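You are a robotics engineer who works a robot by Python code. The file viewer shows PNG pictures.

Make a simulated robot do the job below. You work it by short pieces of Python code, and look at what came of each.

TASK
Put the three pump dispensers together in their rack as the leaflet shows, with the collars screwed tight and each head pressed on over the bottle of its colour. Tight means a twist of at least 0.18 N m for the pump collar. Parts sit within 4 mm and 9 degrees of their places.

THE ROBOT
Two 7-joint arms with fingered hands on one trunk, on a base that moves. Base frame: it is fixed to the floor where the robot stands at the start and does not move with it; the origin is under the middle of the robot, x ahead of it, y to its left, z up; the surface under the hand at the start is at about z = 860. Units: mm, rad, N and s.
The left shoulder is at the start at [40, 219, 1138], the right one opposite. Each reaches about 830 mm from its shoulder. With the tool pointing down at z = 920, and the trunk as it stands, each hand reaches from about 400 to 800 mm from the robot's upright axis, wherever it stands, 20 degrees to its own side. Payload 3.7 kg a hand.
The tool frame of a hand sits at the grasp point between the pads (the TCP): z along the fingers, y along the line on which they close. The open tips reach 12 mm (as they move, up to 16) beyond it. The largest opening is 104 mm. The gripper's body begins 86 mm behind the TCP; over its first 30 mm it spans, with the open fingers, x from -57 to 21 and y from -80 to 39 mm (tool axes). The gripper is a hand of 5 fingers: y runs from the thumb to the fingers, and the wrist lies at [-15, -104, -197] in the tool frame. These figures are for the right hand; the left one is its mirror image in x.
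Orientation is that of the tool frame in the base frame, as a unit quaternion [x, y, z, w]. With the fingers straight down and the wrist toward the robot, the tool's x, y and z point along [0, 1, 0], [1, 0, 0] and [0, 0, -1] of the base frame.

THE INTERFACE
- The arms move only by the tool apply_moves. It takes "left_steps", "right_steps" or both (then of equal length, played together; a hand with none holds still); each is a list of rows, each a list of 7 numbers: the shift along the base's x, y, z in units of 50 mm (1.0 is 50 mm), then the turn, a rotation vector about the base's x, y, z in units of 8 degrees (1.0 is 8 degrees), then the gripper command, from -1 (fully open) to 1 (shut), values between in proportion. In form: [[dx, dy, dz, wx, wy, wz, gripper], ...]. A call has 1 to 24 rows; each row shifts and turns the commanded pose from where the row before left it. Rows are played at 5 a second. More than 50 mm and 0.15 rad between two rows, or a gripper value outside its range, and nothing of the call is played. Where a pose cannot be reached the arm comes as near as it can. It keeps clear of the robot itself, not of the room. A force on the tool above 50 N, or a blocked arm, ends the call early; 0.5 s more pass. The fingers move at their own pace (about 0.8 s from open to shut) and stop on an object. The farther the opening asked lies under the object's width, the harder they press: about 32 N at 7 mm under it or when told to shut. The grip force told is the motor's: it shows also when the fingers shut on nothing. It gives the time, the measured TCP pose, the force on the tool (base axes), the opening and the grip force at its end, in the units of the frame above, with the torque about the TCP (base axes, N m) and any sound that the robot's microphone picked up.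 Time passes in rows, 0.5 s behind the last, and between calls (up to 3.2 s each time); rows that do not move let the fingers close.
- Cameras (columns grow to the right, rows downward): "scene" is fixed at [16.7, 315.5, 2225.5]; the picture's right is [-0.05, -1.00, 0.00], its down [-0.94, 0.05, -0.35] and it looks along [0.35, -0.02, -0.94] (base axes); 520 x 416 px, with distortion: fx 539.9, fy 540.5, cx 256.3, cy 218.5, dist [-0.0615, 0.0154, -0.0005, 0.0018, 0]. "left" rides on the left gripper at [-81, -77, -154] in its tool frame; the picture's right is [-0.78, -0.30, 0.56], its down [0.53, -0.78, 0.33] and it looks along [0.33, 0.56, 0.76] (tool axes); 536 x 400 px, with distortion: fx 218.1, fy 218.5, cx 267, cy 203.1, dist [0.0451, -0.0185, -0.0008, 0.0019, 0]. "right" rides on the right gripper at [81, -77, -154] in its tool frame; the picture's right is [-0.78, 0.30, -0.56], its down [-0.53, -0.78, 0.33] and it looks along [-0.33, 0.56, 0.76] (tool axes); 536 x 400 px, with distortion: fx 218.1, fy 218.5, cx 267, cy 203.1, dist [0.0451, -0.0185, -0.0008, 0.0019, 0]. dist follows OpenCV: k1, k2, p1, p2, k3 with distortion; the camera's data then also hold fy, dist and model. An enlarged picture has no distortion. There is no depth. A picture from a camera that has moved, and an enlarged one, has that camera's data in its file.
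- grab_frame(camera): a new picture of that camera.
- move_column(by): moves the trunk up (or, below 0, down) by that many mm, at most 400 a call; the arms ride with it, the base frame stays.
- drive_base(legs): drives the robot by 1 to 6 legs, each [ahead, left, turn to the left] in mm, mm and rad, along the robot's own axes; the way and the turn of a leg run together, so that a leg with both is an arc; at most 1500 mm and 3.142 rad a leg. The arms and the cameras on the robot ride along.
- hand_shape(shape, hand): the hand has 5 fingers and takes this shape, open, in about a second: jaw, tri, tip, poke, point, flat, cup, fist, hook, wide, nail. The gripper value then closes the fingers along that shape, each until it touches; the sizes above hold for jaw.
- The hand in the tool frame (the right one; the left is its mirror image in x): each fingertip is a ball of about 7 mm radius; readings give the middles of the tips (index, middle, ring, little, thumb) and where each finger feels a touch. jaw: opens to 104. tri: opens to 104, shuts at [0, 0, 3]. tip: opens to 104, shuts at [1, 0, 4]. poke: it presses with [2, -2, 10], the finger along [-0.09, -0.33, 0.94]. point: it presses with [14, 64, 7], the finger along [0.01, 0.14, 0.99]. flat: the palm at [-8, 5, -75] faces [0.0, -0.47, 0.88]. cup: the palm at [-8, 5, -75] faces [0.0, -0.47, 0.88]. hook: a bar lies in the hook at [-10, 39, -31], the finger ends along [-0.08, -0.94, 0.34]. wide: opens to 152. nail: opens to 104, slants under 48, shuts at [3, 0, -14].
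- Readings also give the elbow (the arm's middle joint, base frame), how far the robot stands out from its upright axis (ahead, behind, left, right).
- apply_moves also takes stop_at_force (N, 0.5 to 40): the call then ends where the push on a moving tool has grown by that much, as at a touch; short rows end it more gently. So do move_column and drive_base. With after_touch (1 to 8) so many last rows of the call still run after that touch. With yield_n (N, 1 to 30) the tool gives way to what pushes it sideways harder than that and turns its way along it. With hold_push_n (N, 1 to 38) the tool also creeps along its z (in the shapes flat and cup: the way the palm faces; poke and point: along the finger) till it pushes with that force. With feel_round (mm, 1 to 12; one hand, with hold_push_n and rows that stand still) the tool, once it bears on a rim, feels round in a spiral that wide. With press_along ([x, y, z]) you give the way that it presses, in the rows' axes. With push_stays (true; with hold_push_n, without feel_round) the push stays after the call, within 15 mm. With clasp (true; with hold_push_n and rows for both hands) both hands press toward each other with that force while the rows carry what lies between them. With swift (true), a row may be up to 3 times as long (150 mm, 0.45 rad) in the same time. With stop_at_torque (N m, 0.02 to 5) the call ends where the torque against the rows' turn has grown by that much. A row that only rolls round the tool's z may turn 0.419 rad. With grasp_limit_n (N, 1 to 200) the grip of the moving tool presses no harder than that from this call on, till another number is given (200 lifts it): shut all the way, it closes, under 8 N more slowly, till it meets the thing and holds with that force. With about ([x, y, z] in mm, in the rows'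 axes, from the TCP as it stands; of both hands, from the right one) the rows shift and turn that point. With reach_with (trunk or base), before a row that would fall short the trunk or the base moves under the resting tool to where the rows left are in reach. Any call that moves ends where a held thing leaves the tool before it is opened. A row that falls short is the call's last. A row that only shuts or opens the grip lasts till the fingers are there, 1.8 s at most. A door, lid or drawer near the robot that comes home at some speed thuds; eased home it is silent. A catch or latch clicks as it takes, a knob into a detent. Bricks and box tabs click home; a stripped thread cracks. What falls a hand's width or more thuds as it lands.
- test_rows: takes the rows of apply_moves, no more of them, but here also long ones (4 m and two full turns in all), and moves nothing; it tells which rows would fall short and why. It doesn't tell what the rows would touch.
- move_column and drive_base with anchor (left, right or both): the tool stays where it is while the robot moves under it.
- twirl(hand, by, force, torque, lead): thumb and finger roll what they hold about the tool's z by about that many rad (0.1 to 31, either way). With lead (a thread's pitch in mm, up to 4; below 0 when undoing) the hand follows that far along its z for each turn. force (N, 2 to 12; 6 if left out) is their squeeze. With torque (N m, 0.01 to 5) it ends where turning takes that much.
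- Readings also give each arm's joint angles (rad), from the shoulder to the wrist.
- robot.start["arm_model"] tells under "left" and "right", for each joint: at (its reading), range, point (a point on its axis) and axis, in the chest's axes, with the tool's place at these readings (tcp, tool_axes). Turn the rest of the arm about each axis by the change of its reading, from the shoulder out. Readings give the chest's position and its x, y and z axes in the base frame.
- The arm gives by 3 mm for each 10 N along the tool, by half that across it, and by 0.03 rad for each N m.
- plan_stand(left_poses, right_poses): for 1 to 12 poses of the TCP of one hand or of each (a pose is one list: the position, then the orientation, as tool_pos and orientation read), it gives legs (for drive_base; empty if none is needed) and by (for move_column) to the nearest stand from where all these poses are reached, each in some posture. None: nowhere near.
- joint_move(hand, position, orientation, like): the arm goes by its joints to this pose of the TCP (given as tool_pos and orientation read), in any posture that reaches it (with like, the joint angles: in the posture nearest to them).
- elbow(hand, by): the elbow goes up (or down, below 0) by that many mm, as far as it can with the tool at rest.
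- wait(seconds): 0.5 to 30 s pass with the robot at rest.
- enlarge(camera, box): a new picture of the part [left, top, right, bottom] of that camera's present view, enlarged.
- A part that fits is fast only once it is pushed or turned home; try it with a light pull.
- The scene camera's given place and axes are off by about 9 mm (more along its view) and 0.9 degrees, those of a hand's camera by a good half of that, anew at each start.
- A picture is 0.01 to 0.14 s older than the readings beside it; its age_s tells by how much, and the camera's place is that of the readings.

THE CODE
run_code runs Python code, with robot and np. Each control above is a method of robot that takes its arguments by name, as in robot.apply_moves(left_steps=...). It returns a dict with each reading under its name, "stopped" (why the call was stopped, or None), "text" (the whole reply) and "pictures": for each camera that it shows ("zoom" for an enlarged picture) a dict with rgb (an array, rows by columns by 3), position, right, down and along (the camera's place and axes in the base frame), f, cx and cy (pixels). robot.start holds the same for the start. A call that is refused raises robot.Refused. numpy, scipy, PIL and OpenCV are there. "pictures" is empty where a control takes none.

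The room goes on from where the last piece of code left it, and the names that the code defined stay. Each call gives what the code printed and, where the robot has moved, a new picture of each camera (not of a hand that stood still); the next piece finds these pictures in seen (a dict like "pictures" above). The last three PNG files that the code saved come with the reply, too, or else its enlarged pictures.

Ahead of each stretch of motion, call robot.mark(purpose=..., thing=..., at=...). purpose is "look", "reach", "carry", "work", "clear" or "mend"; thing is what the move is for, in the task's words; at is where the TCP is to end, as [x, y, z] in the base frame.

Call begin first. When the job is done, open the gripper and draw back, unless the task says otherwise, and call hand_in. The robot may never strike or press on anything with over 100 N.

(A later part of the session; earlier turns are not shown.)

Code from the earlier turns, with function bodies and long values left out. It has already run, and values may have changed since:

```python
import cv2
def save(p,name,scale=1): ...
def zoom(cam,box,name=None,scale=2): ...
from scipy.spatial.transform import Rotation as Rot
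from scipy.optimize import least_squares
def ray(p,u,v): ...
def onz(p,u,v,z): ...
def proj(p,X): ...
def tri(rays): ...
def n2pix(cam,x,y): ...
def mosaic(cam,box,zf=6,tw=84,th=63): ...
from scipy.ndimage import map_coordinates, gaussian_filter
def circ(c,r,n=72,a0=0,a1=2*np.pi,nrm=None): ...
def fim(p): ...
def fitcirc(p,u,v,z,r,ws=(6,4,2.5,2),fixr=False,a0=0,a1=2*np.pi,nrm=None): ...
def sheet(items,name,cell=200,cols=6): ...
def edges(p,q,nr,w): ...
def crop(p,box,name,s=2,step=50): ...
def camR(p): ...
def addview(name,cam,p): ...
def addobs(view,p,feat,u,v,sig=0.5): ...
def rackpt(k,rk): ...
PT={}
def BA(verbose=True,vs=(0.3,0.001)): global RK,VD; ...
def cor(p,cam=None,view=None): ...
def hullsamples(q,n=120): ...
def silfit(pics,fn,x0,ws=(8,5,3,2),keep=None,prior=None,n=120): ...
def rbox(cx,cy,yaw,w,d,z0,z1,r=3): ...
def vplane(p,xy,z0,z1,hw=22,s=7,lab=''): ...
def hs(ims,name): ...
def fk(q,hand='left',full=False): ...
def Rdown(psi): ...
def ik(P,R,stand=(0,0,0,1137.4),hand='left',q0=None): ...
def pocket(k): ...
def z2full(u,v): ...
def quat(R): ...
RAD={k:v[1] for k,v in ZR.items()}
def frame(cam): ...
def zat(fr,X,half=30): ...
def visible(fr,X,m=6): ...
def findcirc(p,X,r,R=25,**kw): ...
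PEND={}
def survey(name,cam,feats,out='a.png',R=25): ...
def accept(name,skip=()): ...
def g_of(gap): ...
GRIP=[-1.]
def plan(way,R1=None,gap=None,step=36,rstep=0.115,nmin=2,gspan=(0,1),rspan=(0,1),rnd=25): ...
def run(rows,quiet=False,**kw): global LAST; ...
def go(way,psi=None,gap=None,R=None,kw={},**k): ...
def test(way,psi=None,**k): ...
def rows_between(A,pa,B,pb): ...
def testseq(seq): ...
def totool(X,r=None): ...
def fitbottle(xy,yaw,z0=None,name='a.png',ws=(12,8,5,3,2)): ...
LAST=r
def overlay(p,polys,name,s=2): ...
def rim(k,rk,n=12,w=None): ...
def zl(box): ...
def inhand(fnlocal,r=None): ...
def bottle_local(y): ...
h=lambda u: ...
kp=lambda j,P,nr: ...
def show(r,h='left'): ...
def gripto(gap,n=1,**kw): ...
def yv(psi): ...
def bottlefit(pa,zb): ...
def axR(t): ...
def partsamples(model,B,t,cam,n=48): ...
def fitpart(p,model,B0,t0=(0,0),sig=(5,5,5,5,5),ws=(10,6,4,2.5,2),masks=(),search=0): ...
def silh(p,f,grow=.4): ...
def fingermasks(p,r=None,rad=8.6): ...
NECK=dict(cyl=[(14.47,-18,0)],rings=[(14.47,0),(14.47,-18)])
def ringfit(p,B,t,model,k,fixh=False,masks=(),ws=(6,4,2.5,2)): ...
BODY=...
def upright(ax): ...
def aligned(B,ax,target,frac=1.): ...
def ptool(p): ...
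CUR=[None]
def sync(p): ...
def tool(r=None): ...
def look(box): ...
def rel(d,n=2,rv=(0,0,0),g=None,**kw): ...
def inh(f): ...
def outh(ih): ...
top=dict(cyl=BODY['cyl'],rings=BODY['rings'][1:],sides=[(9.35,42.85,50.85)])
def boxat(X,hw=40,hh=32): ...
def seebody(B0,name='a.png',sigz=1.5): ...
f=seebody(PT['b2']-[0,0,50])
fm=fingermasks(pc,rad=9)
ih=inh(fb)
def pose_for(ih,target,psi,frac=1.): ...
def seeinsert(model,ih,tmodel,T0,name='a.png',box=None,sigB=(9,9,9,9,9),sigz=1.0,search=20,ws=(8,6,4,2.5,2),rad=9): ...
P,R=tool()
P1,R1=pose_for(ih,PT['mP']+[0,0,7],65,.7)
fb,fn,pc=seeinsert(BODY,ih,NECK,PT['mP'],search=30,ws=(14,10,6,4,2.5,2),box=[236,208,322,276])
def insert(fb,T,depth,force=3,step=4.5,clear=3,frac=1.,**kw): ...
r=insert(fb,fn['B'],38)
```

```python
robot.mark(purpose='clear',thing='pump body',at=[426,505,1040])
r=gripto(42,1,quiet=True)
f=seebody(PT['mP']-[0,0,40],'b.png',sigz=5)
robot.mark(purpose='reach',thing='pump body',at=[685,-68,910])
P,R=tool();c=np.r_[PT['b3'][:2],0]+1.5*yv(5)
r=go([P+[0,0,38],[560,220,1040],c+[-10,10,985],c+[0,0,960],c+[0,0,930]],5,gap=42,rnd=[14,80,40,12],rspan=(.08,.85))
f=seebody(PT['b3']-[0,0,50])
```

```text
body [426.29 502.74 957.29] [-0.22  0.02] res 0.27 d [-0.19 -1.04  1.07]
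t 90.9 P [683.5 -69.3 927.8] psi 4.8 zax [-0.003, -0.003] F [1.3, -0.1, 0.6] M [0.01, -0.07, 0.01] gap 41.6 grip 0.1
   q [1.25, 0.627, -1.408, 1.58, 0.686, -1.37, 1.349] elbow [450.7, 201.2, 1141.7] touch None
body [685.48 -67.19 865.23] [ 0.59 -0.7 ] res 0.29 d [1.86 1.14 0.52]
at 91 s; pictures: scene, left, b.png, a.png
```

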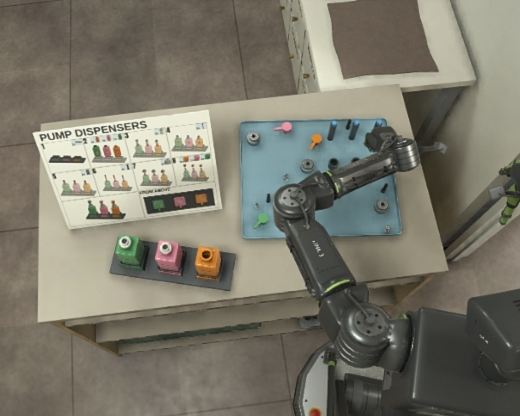

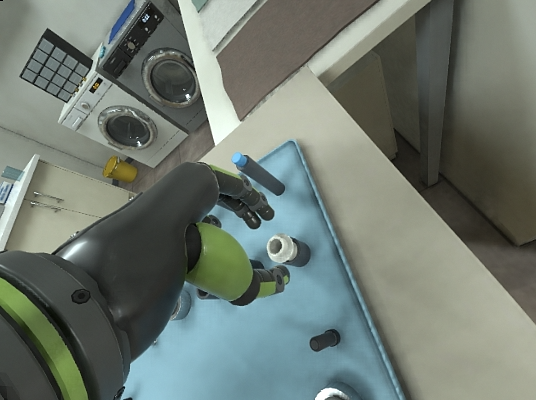

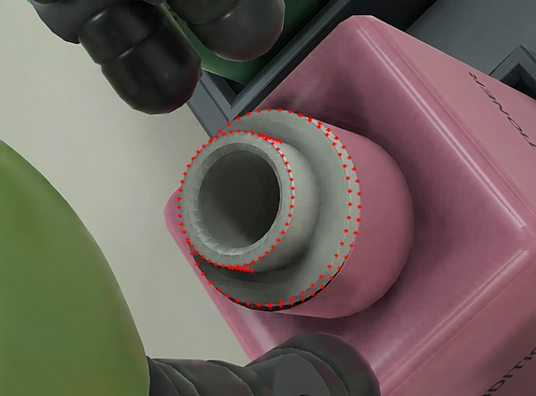

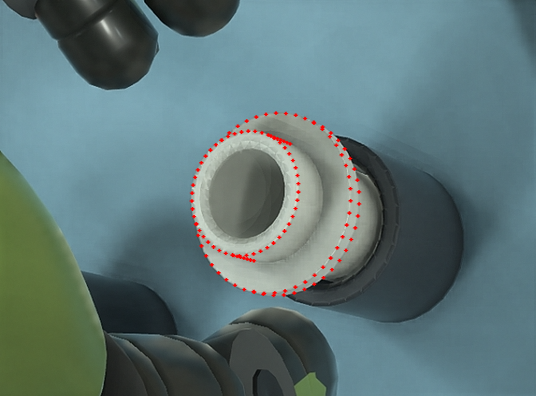

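```python
c=f['B']+41.4*f['ax']+1.5*yv(5)+[0,0,4]
r=go(c,5,step=12)
r=gripto(0,1,grasp_limit_n=6)
pc=look([236,208,316,272]);fm=fingermasks(pc,rad=9)
fb=fitpart(pc,top,f['B'],masks=fm,ws=(8,6,4,2.5,2),sig=(9,9,3,3,3),search=40);print('body',fb['B'],fb['t'],fb['res'],totool(fb['B']));ih=inh(fb)
overlay(pc,[fb['q']],'b.png',1)
if fb['res']<.4 and np.linalg.norm(fb['t'])<6 and sum(t is not None for t in r['left_touch'])==3:
    robot.mark(purpose='carry',thing='pump body',at=[406,406,1003])
    P,R=tool();P1,R1=pose_for(ih,PT['mO']+[0,0,7],60,.9)
    r=go([P+[0,0,45],[640,10,1055],P1+[25,-45,18],P1+[0,0,16],P1],R=R1,rnd=[15,50,25,8],rspan=(.12,.85))
    fb,fn,pc=seeinsert(BODY,ih,NECK,PT['mO'],search=30,ws=(14,10,6,4,2.5,2),box=[236,208,322,276])
```

```text
t 91.6 P [686.  -69.2 909.5] psi 5.4 zax [0.004, -0.001] F [0.0, -0.2, 0.4] M [0.03, -0.01, -0.01] gap 41.6 grip 0.0
   q [1.244, 0.618, -1.449, 1.557, 0.665, -1.335, 1.384] elbow [449.6, 199.0, 1135.9] touch None
t 92.9 P [685.9 -69.  909.7] psi 5.4 zax [0.007, -0.001] F [-0.4, 0.8, 0.0] M [0.02, 0.01, 0.0] gap 19.6 grip 5.8
   q [1.244, 0.62, -1.449, 1.559, 0.665, -1.335, 1.386] elbow [449.6, 199.0, 1135.9] touch [[-6.2, 9.1, 3.8], [7.1, 10.5, 4.4], None, None, [0.3, -15.2, 3.2]]
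body [682.18 -66.56 865.32] [-0.17  1.1 ] 0.27600026711221604 [ 1.9  -2.9  45.05]
t 97.5 P [ 410.4  407.3 1049.3] psi 59.7 zax [0.007, 0.017] F [0.3, 0.0, -0.4] M [0.02, 0.02, -0.04] gap 18.8 grip 5.9
   q [1.428, 2.211, -1.398, 2.307, 1.012, -1.459, 1.445] elbow [59.6, 403.1, 1248.4] touch [[-6.0, 9.0, 4.7], [7.3, 11.1, 3.7], None, None, [2.1, -14.1, 2.6]]
part [ 407.96  406.51 1004.98] tilt [-1.66 -0.19] res 0.10 in tool [ 0.92 -3.13 44.5 ]
target [405.15 406.5  996.79] res 0.17 offset [-2.81 -0.   -8.19]
at 97 s; pictures: scene, left, b.png, a.png
```

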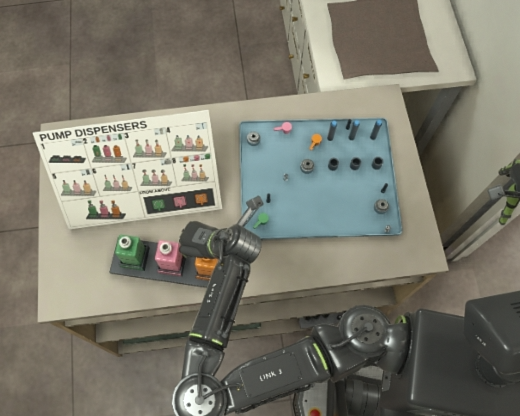

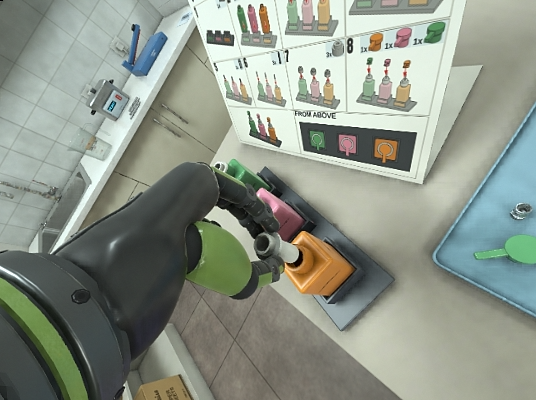

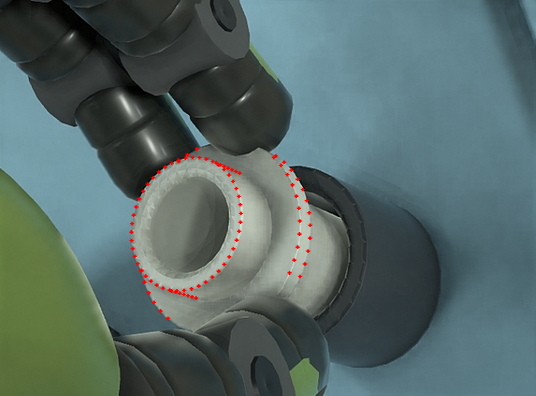

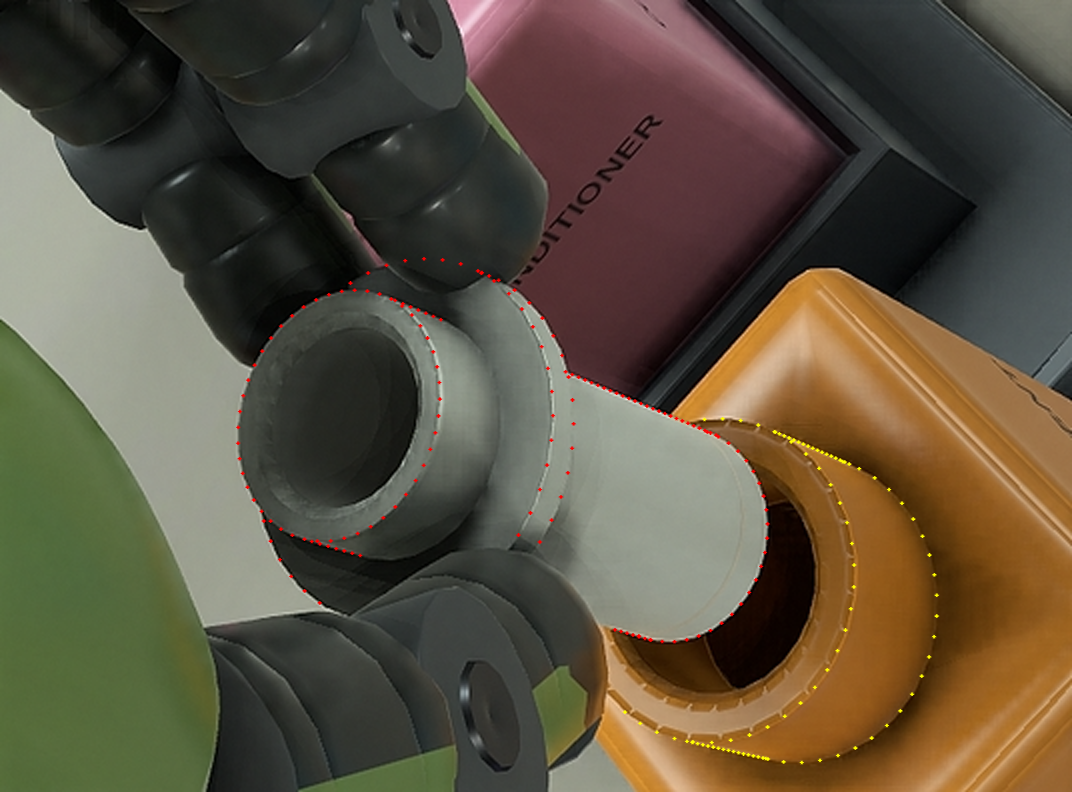

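```python
r=insert(fb,fn['B'],39)
```

```text
t 100.7 P [ 408.7  405.7 1003.2] psi 59.8 zax [0.007, 0.048] F [0.2, 1.3, 1.4] M [0.03, 0.02, -0.02] gap 19.3 grip 6.1
   q [1.456, 2.189, -1.641, 2.328, 0.806, -1.377, 1.566] elbow [67.2, 407.3, 1246.9] touch [[-6.1, 9.9, 4.0], [6.2, 11.2, 5.1], None, None, [0.9, -14.3, 2.8]]
    ["stopped in row 12 (left hand): the force on the tool changed by as much as was asked; the commanded pose now lies on the row's line, as far along as the tool got"]
went in by 38.2
at 101 s; pictures: scene, left
```

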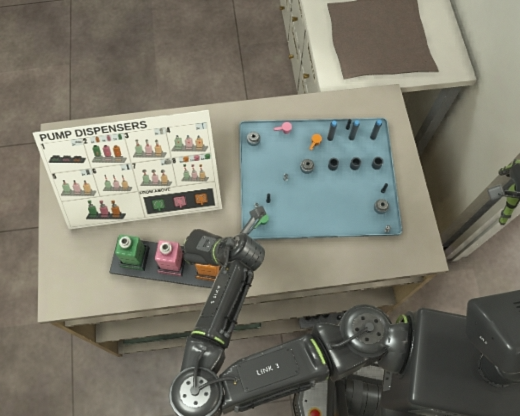

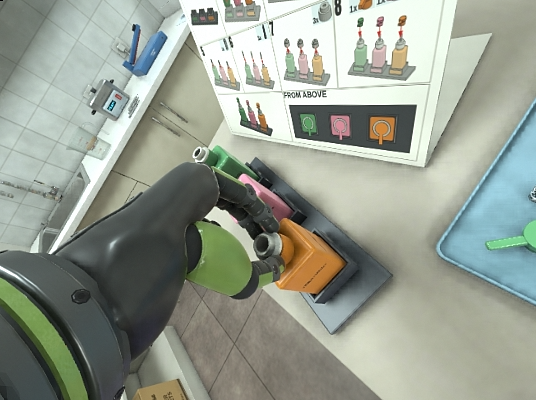

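```python
robot.mark(purpose='clear',thing='pump body',at=[408,406,1040])
r=gripto(40,1,quiet=True)
f=seebody(PT['mO']-[0,0,40],'b.png',sigz=5)
robot.mark(purpose='reach',thing='dip tube',at=[778,53,952])
P,R=tool();c=np.r_[PT['t1'][:2],0]+1.0*yv(10)
r=go([P+[0,0,36],c+[-90,70,1020],c+[0,0,995],c+[0,0,968]],10,gap=26,rnd=[14,60,14],rspan=(.08,.85),gspan=(.2,.7))
HOLD=dict(cyl=[(9,-86,-10),(6.15,-10,0)],rings=[(6.15,0),(6.15,-10),(9,-10)],sides=[(9,-50,-10),(6.15,-10,0)])
pc=look(boxat(PT['t1']-[0,0,10]));fm=fingermasks(pc,rad=9)
f=fitpart(pc,HOLD,PT['t1'],masks=fm,ws=(6,4,2.5,2),sig=(9,9,1.5,.2,.2),search=40);print(f['B'],f['t'],f['res'],f['B']-PT['t1'])
print([ringfit(pc,f['B'],f['t'],HOLD,j,masks=fm)[0] for j in range(3)])
overlay(pc,[f['q']],'a.png')
```

```text
body [407.03 404.56 956.96] [-0.11 -0.01] res 0.19 d [ 0.73 -1.81  0.74]
t 106.3 P [774.5  56.  968.7] psi 10.1 zax [0.004, -0.001] F [0.4, 0.5, 0.2] M [-0.04, 0.03, -0.01] gap 24.7 grip 0.0
   q [1.412, 0.768, -1.494, 1.288, 0.902, -1.155, 1.093] elbow [442.8, 241.5, 1187.8] touch None
[778.2   53.83 948.06] [ 0.01 -0.3 ] 0.2327890222788875 [ 1.56  0.68 -3.04]
[array([ 6.27, -0.25]), array([ 6.14, -9.74]), array([  9.09, -10.99])]
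at 106 s; pictures: scene, left, b.png, a.png
```

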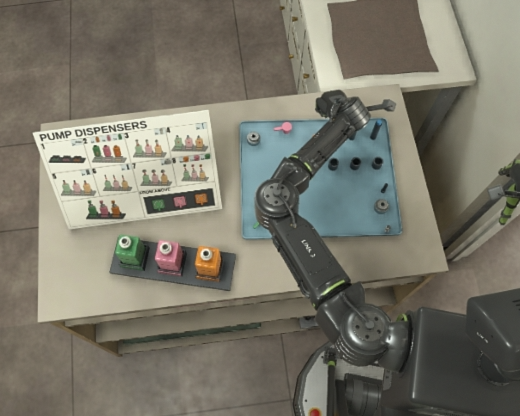

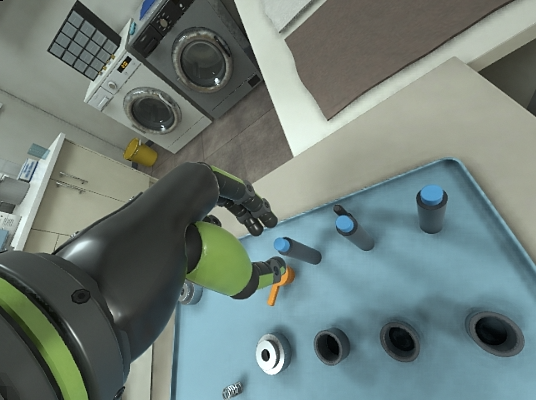

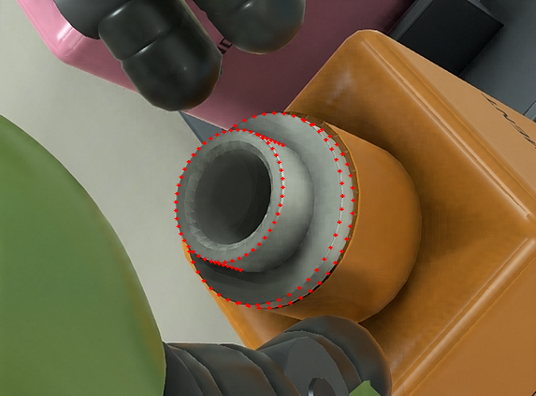

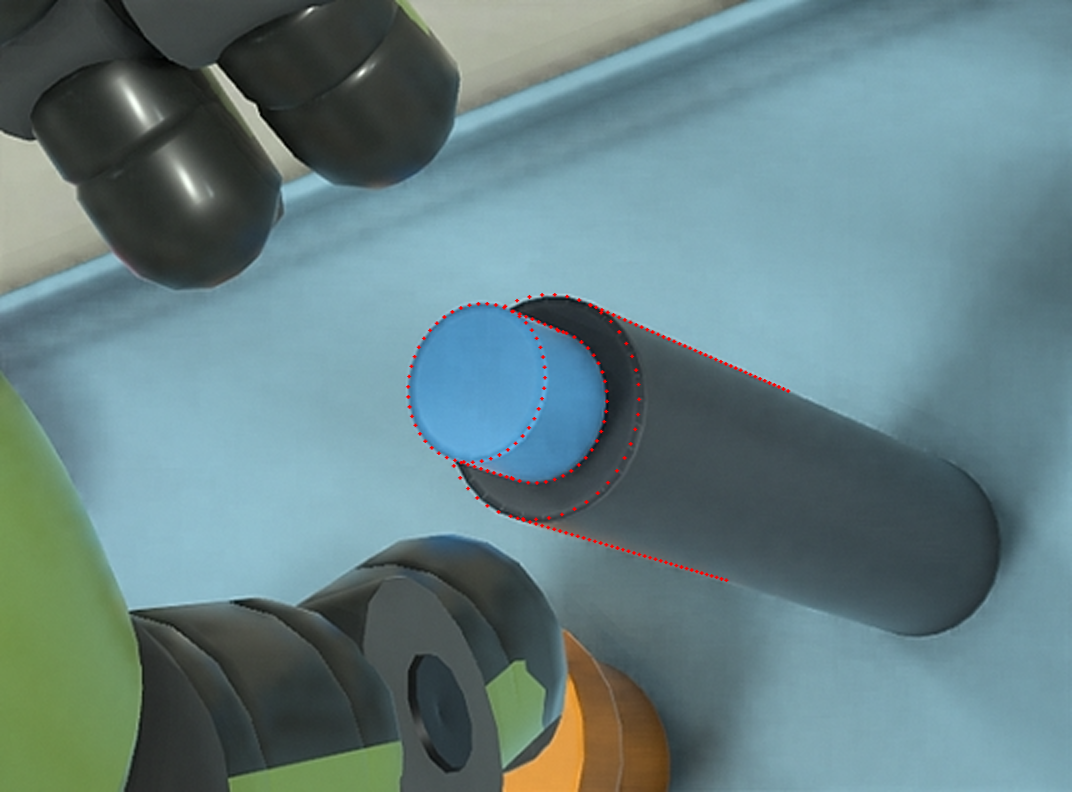

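```python
NV=[20]
def locate(feats,out='b.png',R=25,skip=(),maxres=.6):
    NV[0]+=1;name='left%d'%NV[0];survey(name,'left',feats,out,R)
    bad=[k for k,(p,f) in PEND[name][1].items() if f['res']>maxres or abs(f['r']/RAD[k[0]]-1)>.09]+list(skip)
    accept(name,skip=bad);BA(verbose=False,vs=(0.8,0.0015));fr=PEND[name][0]
    P,R_=ptool(fr);c0=cor(fr);c1=cor(fr,view=name);Q=camR(c1)@camR(c0).T
    P=c1['position']+Q@(P-c0['position']);CUR[0]=(LAST['time'],P,Q@R_);print(name,'skipped',bad,'view shift',VD[name][:3],np.degrees(VD[name][3:]),'tool',P);return name
RAD['c']=5.55;RAD['t']=6.2
vn=locate(['t1','t2','t3','c2']);print(PT['t1'])
pc1=cor(zl(boxat(PT['t1']-[0,0,10])),view=vn)
print([ringfit(pc1,PT['t1'],(0,0),HOLD,j,masks=fm)[0] for j in range(3)])
```

```text
t1 d [ 0.32 -1.03] r 6.17 e 0.17
t2 d [ 0.36 -0.71] r 6.11 e 0.28
t3 d [ 0.41 -0.46] r 6.06 e 0.21
c2 d [ 0.82 -1.26] r 5.64 e 0.16
left21 skipped [] view shift [-0.6   0.26 -0.6 ] [-0.03 -0.02  0.02] tool [775.12  55.09 968.74]
[776.73  52.88 950.94]
[array([ 6.19, -0.03]), array([ 6.06, -9.36]), array([  8.97, -10.56])]
at 106 s; pictures: b.png
```

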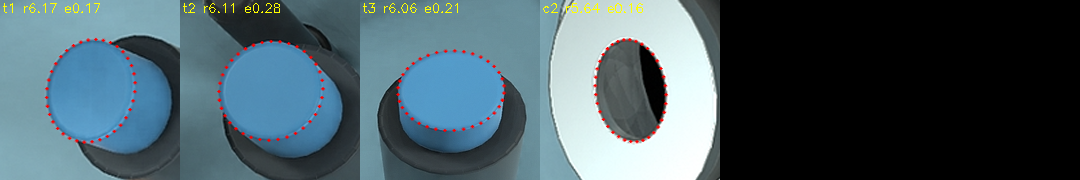

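```python
c=PT['t1']+.5*yv(10)+[0,0,.7]
r=go(c,10,step=9)
r=gripto(0,1,grasp_limit_n=6);print(r['left_fingertips'])
pc=look([236,208,316,272]);save(pc,'a.png',2)
vn=locate(['t2','t3','c2'])
```

```text
t 107.2 P [776.9  51.7 951.8] psi 10.1 zax [0.004, -0.001] F [-0.1, 0.0, 0.3] M [-0.02, -0.02, 0.0] gap 24.7 grip 0.2
   q [1.382, 0.752, -1.496, 1.264, 0.88, -1.127, 1.105] elbow [443.3, 237.4, 1184.8] touch None
t 108.7 P [776.6  51.7 952.2] psi 10.1 zax [0.004, -0.001] F [0.7, 0.0, -0.8] M [-0.01, -0.02, 0.0] gap 3.3 grip 5.0
   q [1.382, 0.752, -1.496, 1.265, 0.881, -1.127, 1.105] elbow [443.3, 237.4, 1184.8] touch [[-3.3, 4.5, 4.9], [4.8, 4.1, 3.9], None, None, [-0.2, -5.7, 2.2]]
[[-8.7, 6.1, 4.4], [9.0, 9.0, 3.3], [25.4, -7.2, -59.8], [35.9, -8.5, -66.0], [-0.2, -11.7, 3.3]]
t2 d [0.83 0.83] r 6.13 e 0.25
t3 d [0.85 1.  ] r 6.07 e 0.22
c2 d [1.1  0.63] r 5.65 e 0.25
left22 skipped [] view shift [ 0.47  0.22 -0.96] [-0.02  0.03  0.  ] tool [776.98  52.65 951.45]
at 109 s; pictures: scene, left, a.png, b.png
```

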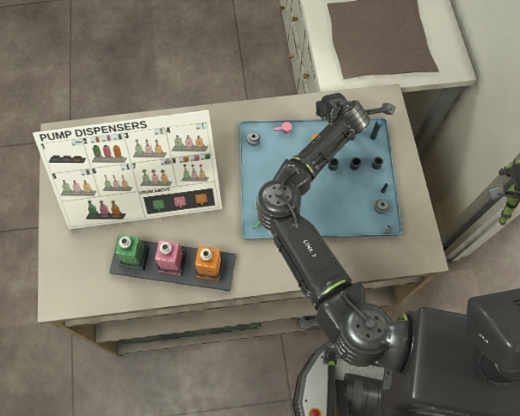

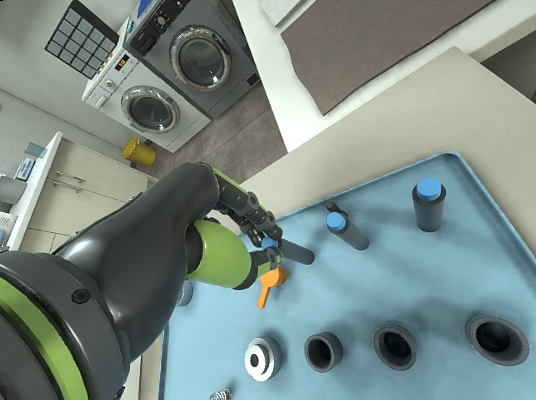

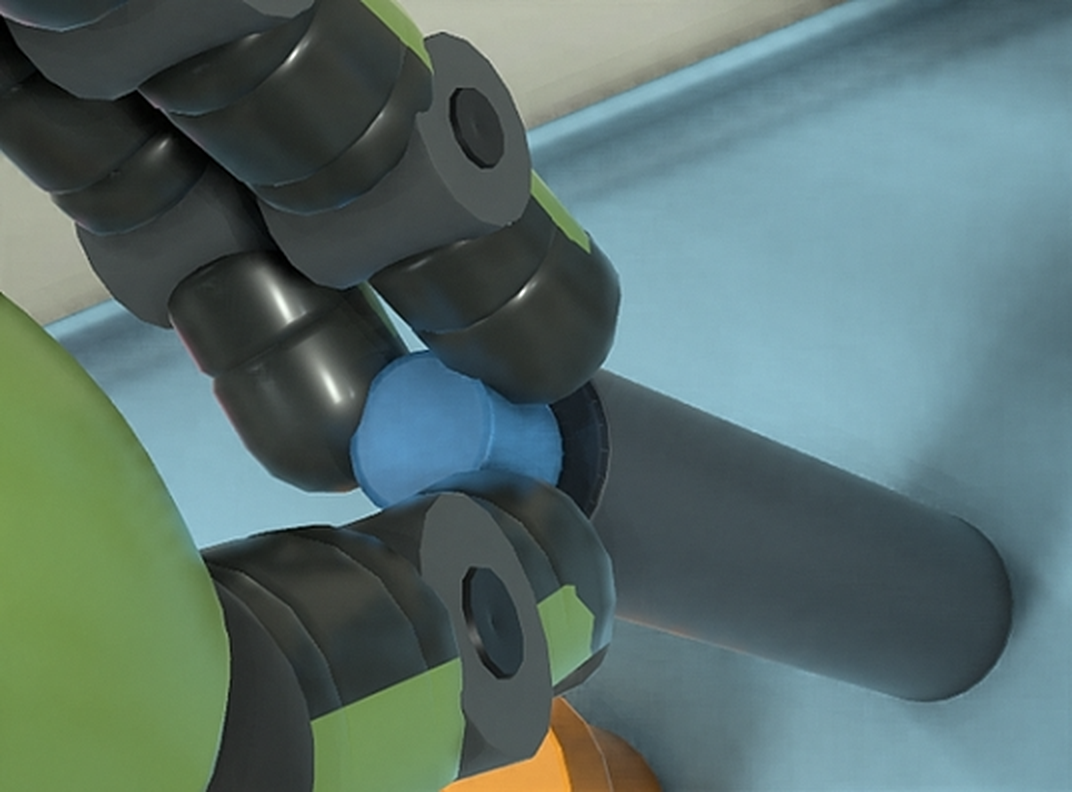

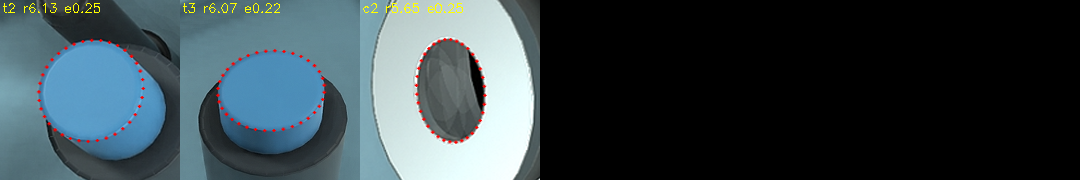

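```python
robot.mark(purpose='carry',thing='dip tube',at=[446,601,1020])
P,R=tool()
r=go(P+[0,0,98],step=16)
pc=look([250,212,335,280]);save(pc,'a.png',2)
```

```text
t 110.9 P [ 777.8   51.7 1049.7] psi 10.1 zax [0.004, -0.001] F [0.3, 1.0, -0.5] M [0.02, 0.04, 0.0] gap 2.7 grip 3.8
   q [1.503, 0.763, -1.405, 1.295, 0.949, -1.297, 1.005] elbow [448.2, 242.9, 1218.7] touch [[-3.9, 2.5, 3.8], [4.9, 3.5, 4.2], None, None, [-0.3, -5.7, 3.1]]
at 111 s; pictures: scene, left, a.png
```

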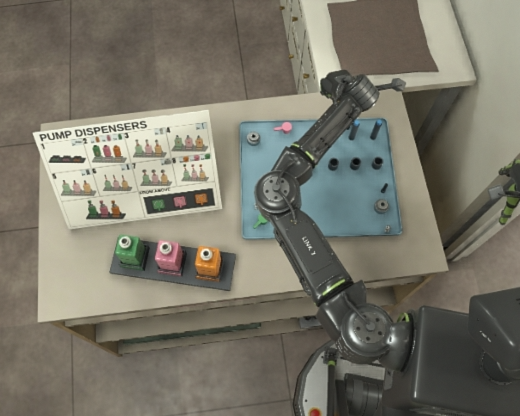

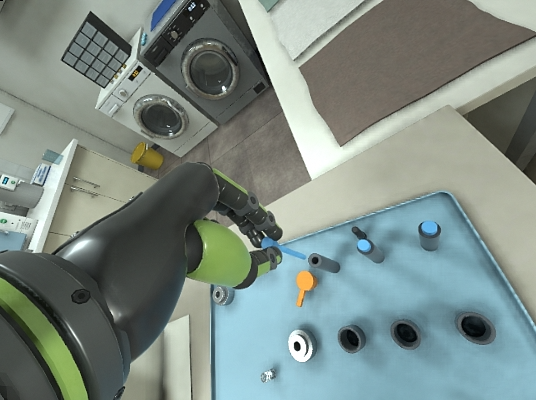

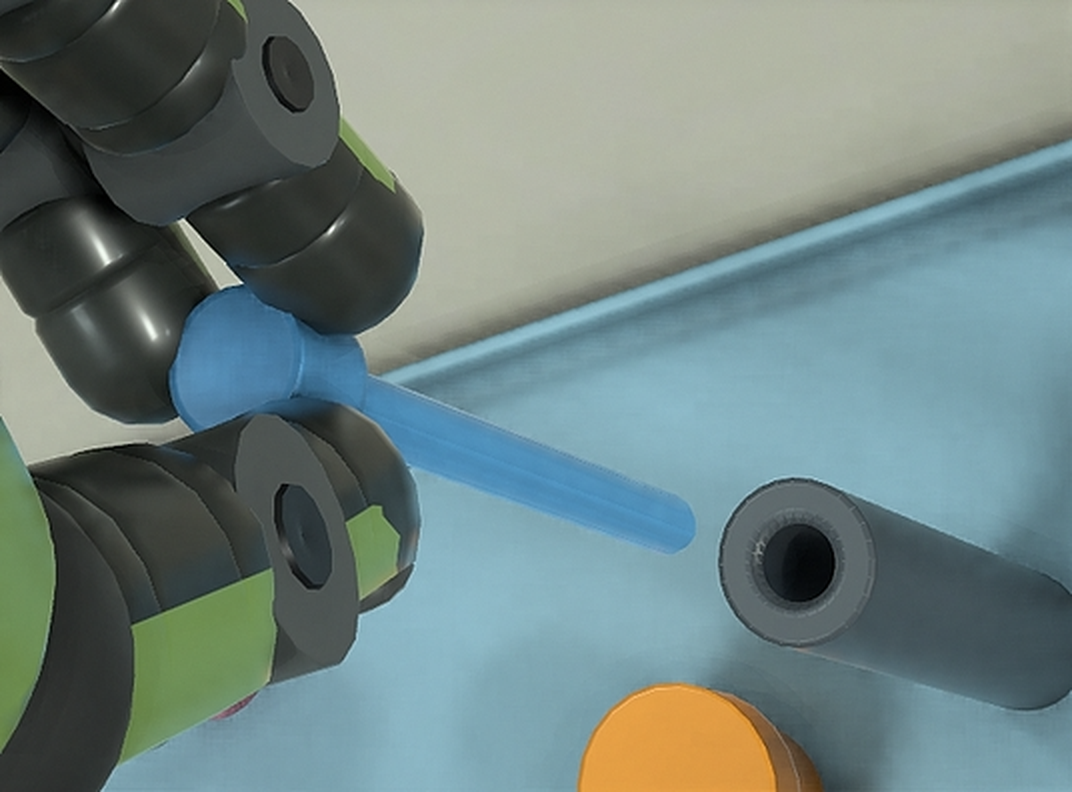

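```python
def TUBE(L=84,r=3.4): return dict(cyl=[(r,0,L-10),(6.1,L-10,L)],rings=[(r,.5),(6.1,L-9.7),(6.15,L-.3)],sides=[(r,1,L-10)])
P,R=tool();fm=fingermasks(pc,rad=8.3)
tp=P+R@np.array([0,-.8,0.])
fh=fitpart(pc,dict(cyl=[(6.1,-10,0)],rings=[(6.1,-9.7),(6.15,-.3)],sides=[(6.1,-10,0)]),tp,sig=(3,3,.7,.5,.5),masks=fm,search=20,ws=(6,4,2.5));print(totool(fh['B']),fh['res'])
e=onz(pc,h(695),h(527),P[2]-80);print('end',e)
for L in (74,78,82,86):
  for rr in (3.3,3.6):
    f=fitpart(pc,TUBE(L,rr),fh['B']-[0,0,L],sig=(3,3,.7,9,9),masks=fm,ws=(25,16,10,6,4,2.5,2));print(L,rr,f['t'],'%.2f'%f['res'],totool(f['B']),totool(f['B']+L*f['ax']))
overlay(pc,[f['q'],fh['q']],'a.png')
zoom('scene',[300,70,384,140],'b.png')
```

```text
[0.71 0.07 0.02] 0.2541391032124296
end [776.64  51.79 968.06]
74 3.3 [-7.72  6.16] 0.35 [ 10.54   7.65 104.68] [18.98 17.34 31.8 ]
74 3.6 [-13.31  10.35] 0.32 [ 17.97  14.49 125.81] [32.51 30.4  55.02]
78 3.3 [-8.61  6.85] 0.31 [  9.5    6.52 108.98] [19.42 17.82 32.45]
78 3.6 [-10.18   8.11] 0.34 [ 19.04  15.49 128.64] [30.76 28.77 52.68]
82 3.3 [-6.52  5.4 ] 0.26 [ 10.69   7.62 112.26] [18.56 17.01 31.19]
82 3.6 [-10.88   8.74] 0.32 [ 18.05  14.32 133.87] [31.2  29.3  54.32]
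86 3.3 [-4.69  4.17] 0.23 [ 11.77   8.61 115.26] [17.65 16.2  29.8 ]
86 3.6 [-8.09  6.66] 0.31 [ 18.46  14.75 134.72] [28.7  26.83 50.19]
at 111 s; pictures: a.png, b.png
```

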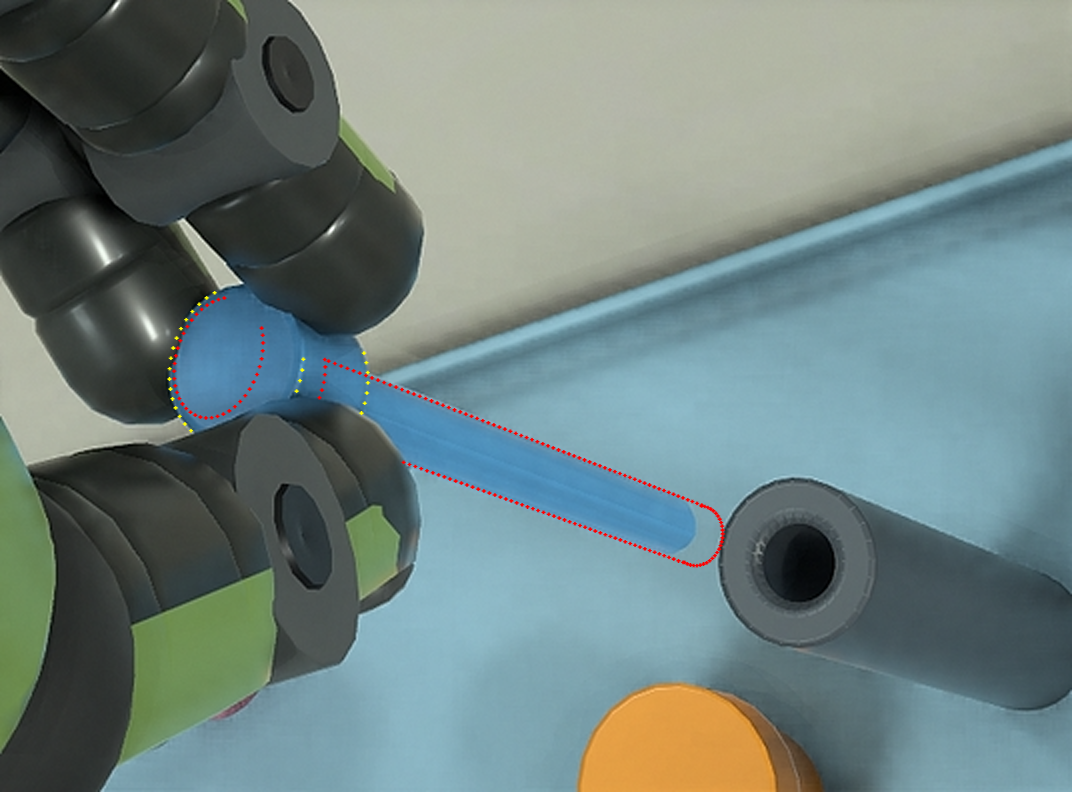

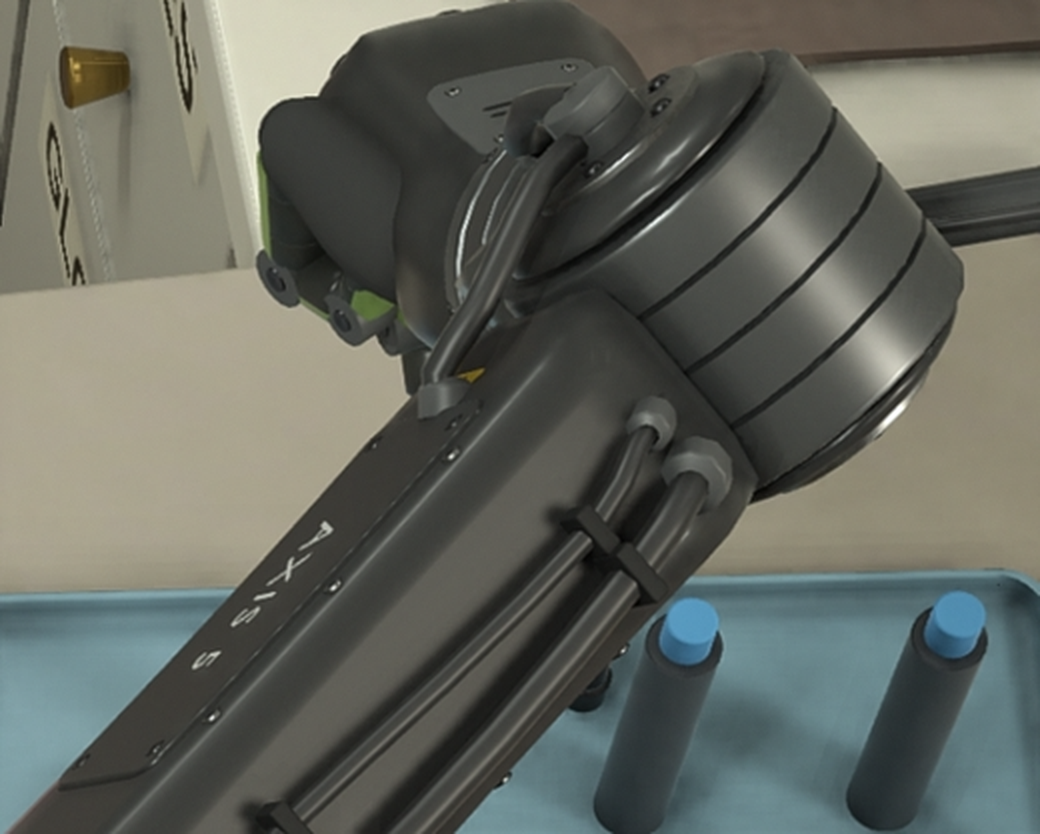

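```python
def fitpart(p,model,B0,t0=(0,0),sig=(5,5,5,5,5),ws=(10,6,4,2.5,2),masks=(),search=0,gmin=0):
    x0=np.r_[B0,t0].astype(float);x=x0.copy();H,W=p['rgb'].shape[:2]
    def prep(x):
        L,T=partsamples(model,x[:3],x[3:],p['position']);Rm=axR(x[3:])
        q=proj(p,L@Rm.T+x[:3]);t=proj(p,(L+.05*T)@Rm.T+x[:3])-q;t/=np.linalg.norm(t,axis=1)[:,None]
        ok=(q[:,0]>3)&(q[:,1]>3)&(q[:,0]<W-4)&(q[:,1]<H-4)
        for m in masks: ok&=np.array([cv2.pointPolygonTest(np.array(m,np.float32),(float(a),float(b)),False)<0 for a,b in q])
        return L[ok],q[ok],np.stack([t[:,1],-t[:,0]],1)[ok]
    if search:
        L,q,nr=prep(x);f=fim(p);d=np.arange(-search,search+.1,1.);DX,DY=np.meshgrid(d,d);XX=q[:,0][:,None,None]+DX;YY=q[:,1][:,None,None]+DY
        S=0
        for c in f:
            c=gaussian_filter(c,1.2);S=S+(map_coordinates(cv2.Sobel(c,cv2.CV_32F,1,0),[YY,XX],order=1)*nr[:,0,None,None]+map_coordinates(cv2.Sobel(c,cv2.CV_32F,0,1),[YY,XX],order=1)*nr[:,1,None,None])**2
        S=(S**.25).mean(0);i=np.unravel_index(S.argmax(),S.shape);c=L.mean(0)@axR(x[3:]).T+x[:3]
        u,v=proj(p,c)[0]+[DX[i],DY[i]];x[:3]+=onz(p,u,v,c[2])-c
    for w in ws:
        L,q,nr=prep(x);e,g=edges(p,q,nr,w);wt=np.clip(g/np.median(g),0,1.2);c=max(.6,w/4)
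        def raw(y): return wt*((proj(p,L@axR(y[3:]).T+y[:3])-e)*nr).sum(1)
        def f(y):
            r=raw(y);return np.r_[np.sign(r)*c*np.sqrt(np.log1p((r/c)**2)),(y-x0)/np.array(sig)*2]
        x=least_squares(f,x,x_scale='jac').x
    res=np.median(abs(raw(x)));L,q,nr=prep(x)
    return dict(B=x[:3],t=x[3:],ax=axR(x[3:])[:,2],q=q,res=res,model=model)
def TUBE(L=78,r=3.0): return dict(cyl=[(r,-L,-10),(6.1,-10,0)],rings=[(r,-L+.3),(6.1,-9.7),(6.15,-.3)],sides=[(r,-L+1,-10)])
for L in (72,75,78,81):
  for rr in (2.8,2.95,3.1):
    f=fitpart(pc,TUBE(L,rr),fh['B'],sig=(1,1,.2,9,9),masks=fm,ws=(14,10,6,4,2.5,2));print(L,rr,f['t'],'%.2f'%f['res'],totool(f['B']),totool(f['B']-L*f['ax']))
```

```text
72 2.8 [-1.77  2.22] 0.25 [0.81 0.21 0.02] [-0.94 -3.11 71.92]
72 2.95 [-1.61  2.17] 0.57 [0.76 0.29 0.03] [-0.79 -2.94 71.95]
72 3.1 [-1.44  2.27] 0.84 [0.79 0.25 0.04] [-0.53 -3.07 71.95]
75 2.8 [-0.73  1.47] 0.25 [0.78 0.15 0.02] [ 0.13 -2.1  74.99]
75 2.95 [-0.56  1.48] 0.51 [0.72 0.28 0.04] [ 0.29 -1.95 75.01]
75 3.1 [-0.39  1.49] 0.97 [0.74 0.2  0.04] [ 0.53 -2.   75.01]
78 2.8 [0.27 0.77] 0.28 [0.69 0.07 0.02] [ 1.19 -1.11 78.01]
78 2.95 [0.43 0.76] 0.45 [0.65 0.17 0.04] [ 1.36 -0.96 78.03]
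78 3.1 [0.58 0.75] 0.93 [0.67 0.11 0.04] [ 1.59 -0.95 78.03]
81 2.8 [1.15 0.17] 0.33 [0.64 0.02 0.01] [ 2.24 -0.14 81.  ]
81 2.95 [1.3  0.16] 0.37 [0.61 0.12 0.04] [ 2.41  0.01 81.02]
81 3.1 [1.44 0.11] 0.92 [0.63 0.08 0.05] [ 2.62  0.06 81.02]
at 111 s; pictures: none, as the robot has not moved
```

```python
TL=78;TB=TUBE(TL,2.8)
f=fitpart(pc,TB,fh['B'],sig=(1,1,.2,9,9),masks=fm,ws=(14,10,6,4,2.5,2));ih=inh(f)
PB={'G':np.array([446.4,601.4,1007.6]),'P':np.array([426.1,503.3,1007.6]),'O':np.array([406.3,405.5,1007.6])}
# pump body seated, origin at its top
SEAT=dict(cyl=[(14.47,-28.85,-10.85),(13.9,-10.85,-8),(9.35,-8,0)],rings=[(13.9,-10.85),(13.9,-8),(9.35,0),(6.76,-.85)],sides=[(9.35,-8,0)])
P,R=tool();P1,R1=pose_for(ih,PB['G']+[0,0,TL+6],65)
way=[[700,150,1108],P1+[20,-70,16],P1+[0,0,14],P1];k=dict(rnd=[50,30,8],rspan=(.05,.85))
rows=plan(way,R1,**k);t=robot.test_rows(left_steps=rows[:24])['text'];print(len(rows),t)
if t.startswith('every'):
    r=run(rows)
    fb,fn,pc=seeinsert(TB,ih,SEAT,PB['G'],box=[250,212,335,280],sigB=(1,1,.2,9,9),sigz=.3,search=6,ws=(14,10,6,4,2.5,2),rad=8.3)
    print('tip',fb['B']-TL*fb['ax'])
```

```text
21 every row is in reach
left fingertips at the last pose, as now bent (base frame): [[457.0, 603.0, 1089.0], [442.0, 612.0, 1089.0], [420.0, 605.0, 1155.0], [410.0, 610.0, 1161.0], [441.0, 590.0, 1090.0]]
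t 115.6 P [ 446.7  601.7 1092.7] psi 65.0 zax [0.011, 0.014] F [-0.2, 0.6, -0.2] M [0.01, -0.01, 0.02] gap 2.4 grip 4.5
   q [1.559, 2.035, -1.346, 1.525, 1.061, -1.349, 0.885] elbow [115.0, 418.1, 1229.5] touch [[-5.0, 3.5, 4.0], [4.6, 4.8, 3.8], None, None, [0.2, -4.6, 3.3]]
part [ 446.69  602.7  1092.48] tilt [-0.18  0.19] res 0.44 in tool [ 0.59  0.55 -0.  ]
target [ 446.58  601.48 1007.57] res 0.28 offset [ -0.11  -1.22 -84.91]
tip [ 446.43  602.46 1014.48]
at 116 s; pictures: scene, left, a.png
```

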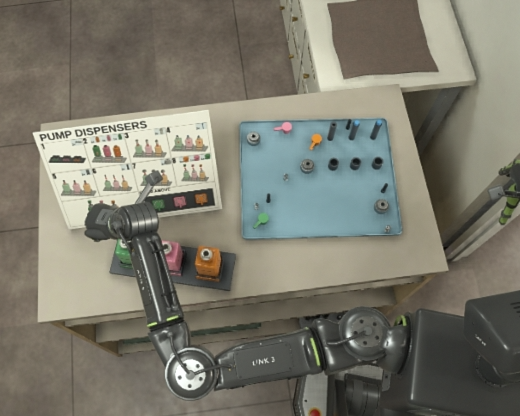

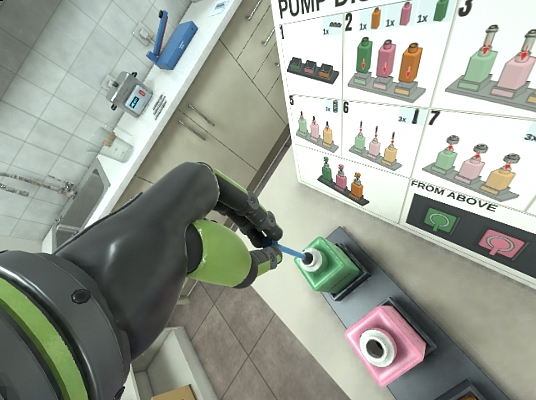

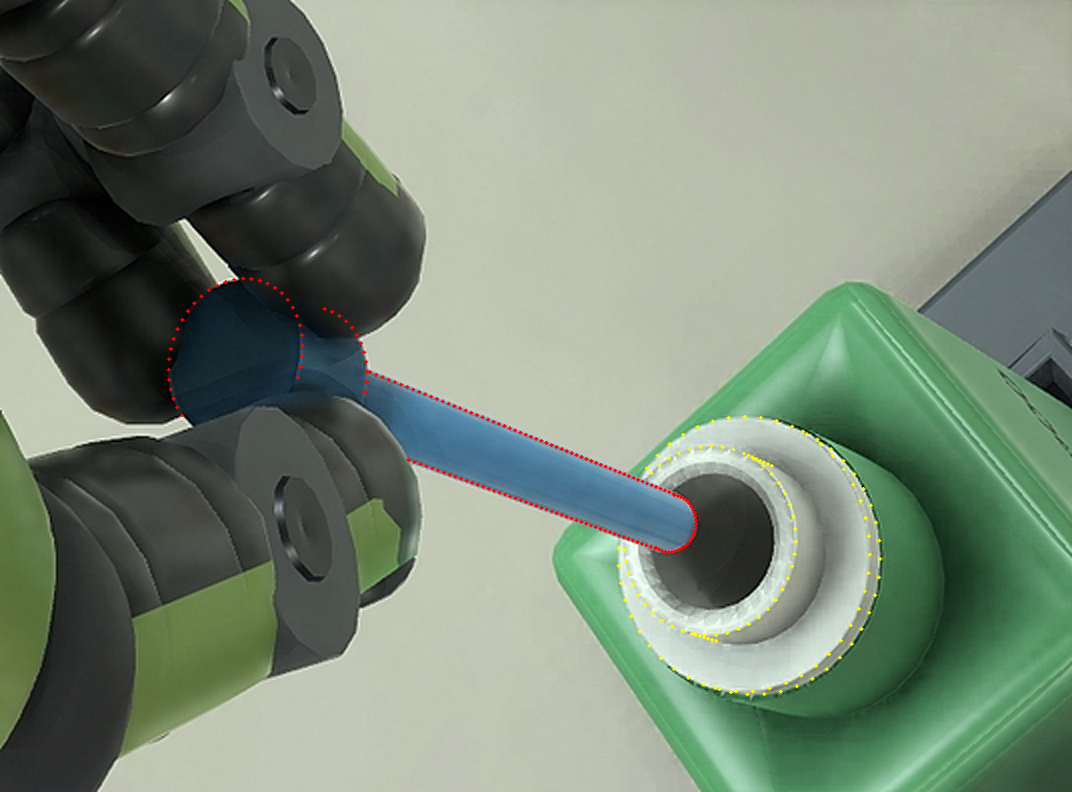

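```python
def down(dxy,dz,force=2.5,step=4.8,n0=1,**kw):
    m=int(np.ceil(abs(dz)/step));g=GRIP[0]
    rows=[[dxy[0]/50/n0*(i<n0),dxy[1]/50/n0*(i<n0),-dz/m/50,0,0,0,g] for i in range(m)]
    return run(rows,stop_at_force=force,**kw)
ih=inh(fb);tip=fb['B']-TL*fb['ax'];d=fn['B']-tip
r=down(d[:2],fb['B'][2]-13-fn['B'][2])
HEADT=dict(cyl=[(2.8,-14,-10),(6.1,-10,0)],rings=[(6.1,-9.7),(6.15,-.3)],sides=[(6.1,-10,0)])
fb,fn,pc=seeinsert(HEADT,ih,SEAT,PB['G'],box=[245,212,317,270],sigB=(1,1,.2,.5,.5),sigz=1,search=6,ws=(4,2.5,2),rad=8.3)
```

```text
t 119.6 P [ 447.3  600.1 1020.7] psi 64.9 zax [0.011, 0.012] F [-0.4, 0.2, -0.1] M [0.01, 0.0, -0.02] gap 1.3 grip 4.4
   q [1.553, 2.058, -1.574, 1.555, 1.033, -1.152, 1.012] elbow [104.9, 414.8, 1225.7] touch [[-4.9, 3.3, 4.3], [5.1, 5.0, 4.2], None, None, [0.4, -5.4, 3.6]]
part [ 447.59  600.16 1020.67] tilt [-0.3   0.16] res 0.30 in tool [0.43 0.23 0.01]
target [ 446.5   600.93 1007.83] res 0.22 offset [ -1.09   0.78 -12.83]
at 120 s; pictures: scene, left, a.png
```

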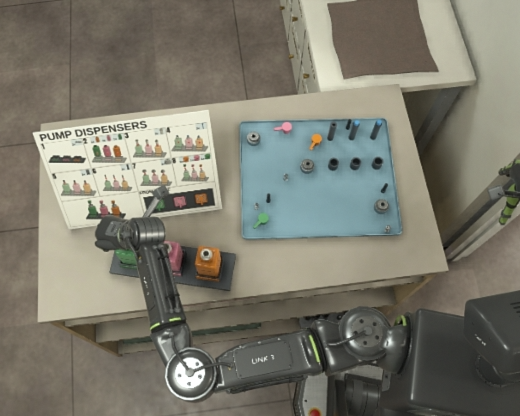

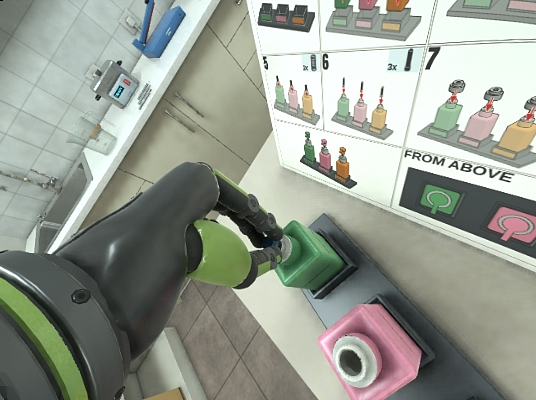

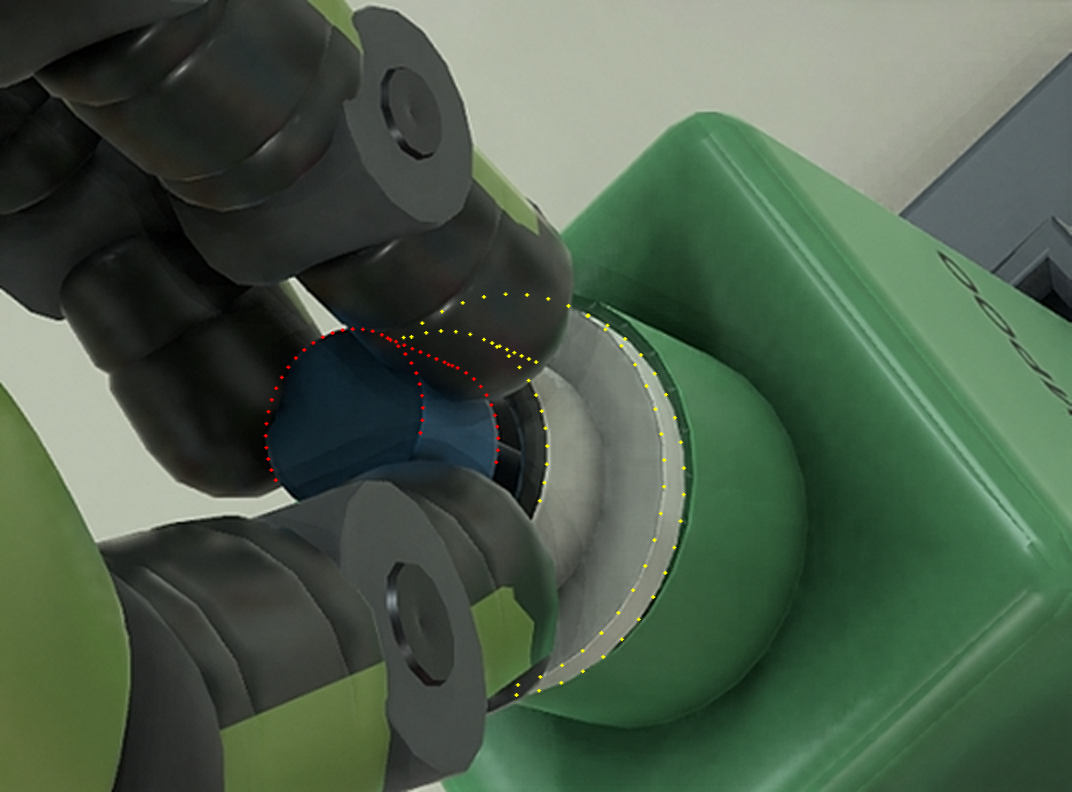

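```python
d=fn['B']-fb['B']
r=down(d[:2],3.5,force=2,step=1.8)
robot.mark(purpose='clear',thing='dip tube',at=[446,601,1045])
r=gripto(24,1)
pc=look([245,212,317,270]);save(pc,'a.png',2)
```

```text
t 120.8 P [ 444.8  602.2 1018.8] psi 64.9 zax [0.01, 0.01] F [1.0, 0.1, 1.1] M [0.01, 0.01, -0.01] gap 1.7 grip 4.8
   q [1.552, 2.061, -1.581, 1.555, 1.033, -1.143, 1.014] elbow [104.3, 418.3, 1223.5] touch [[-3.9, 2.6, 4.1], [4.8, 4.4, 5.2], None, None, [0.0, -6.3, 3.8]]
    ["stopped in row 2 (left hand): the force on the tool changed by as much as was asked; the commanded pose now lies on the row's line, as far along as the tool got"]
t 122.3 P [ 444.7  602.1 1018.6] psi 64.9 zax [0.01, 0.01] F [0.3, -0.2, -0.3] M [0.0, 0.04, 0.01] gap 24.0 grip 0.0
   q [1.552, 2.061, -1.581, 1.555, 1.033, -1.141, 1.016] elbow [104.3, 418.3, 1223.5] touch None
at 122 s; pictures: scene, left, a.png
```

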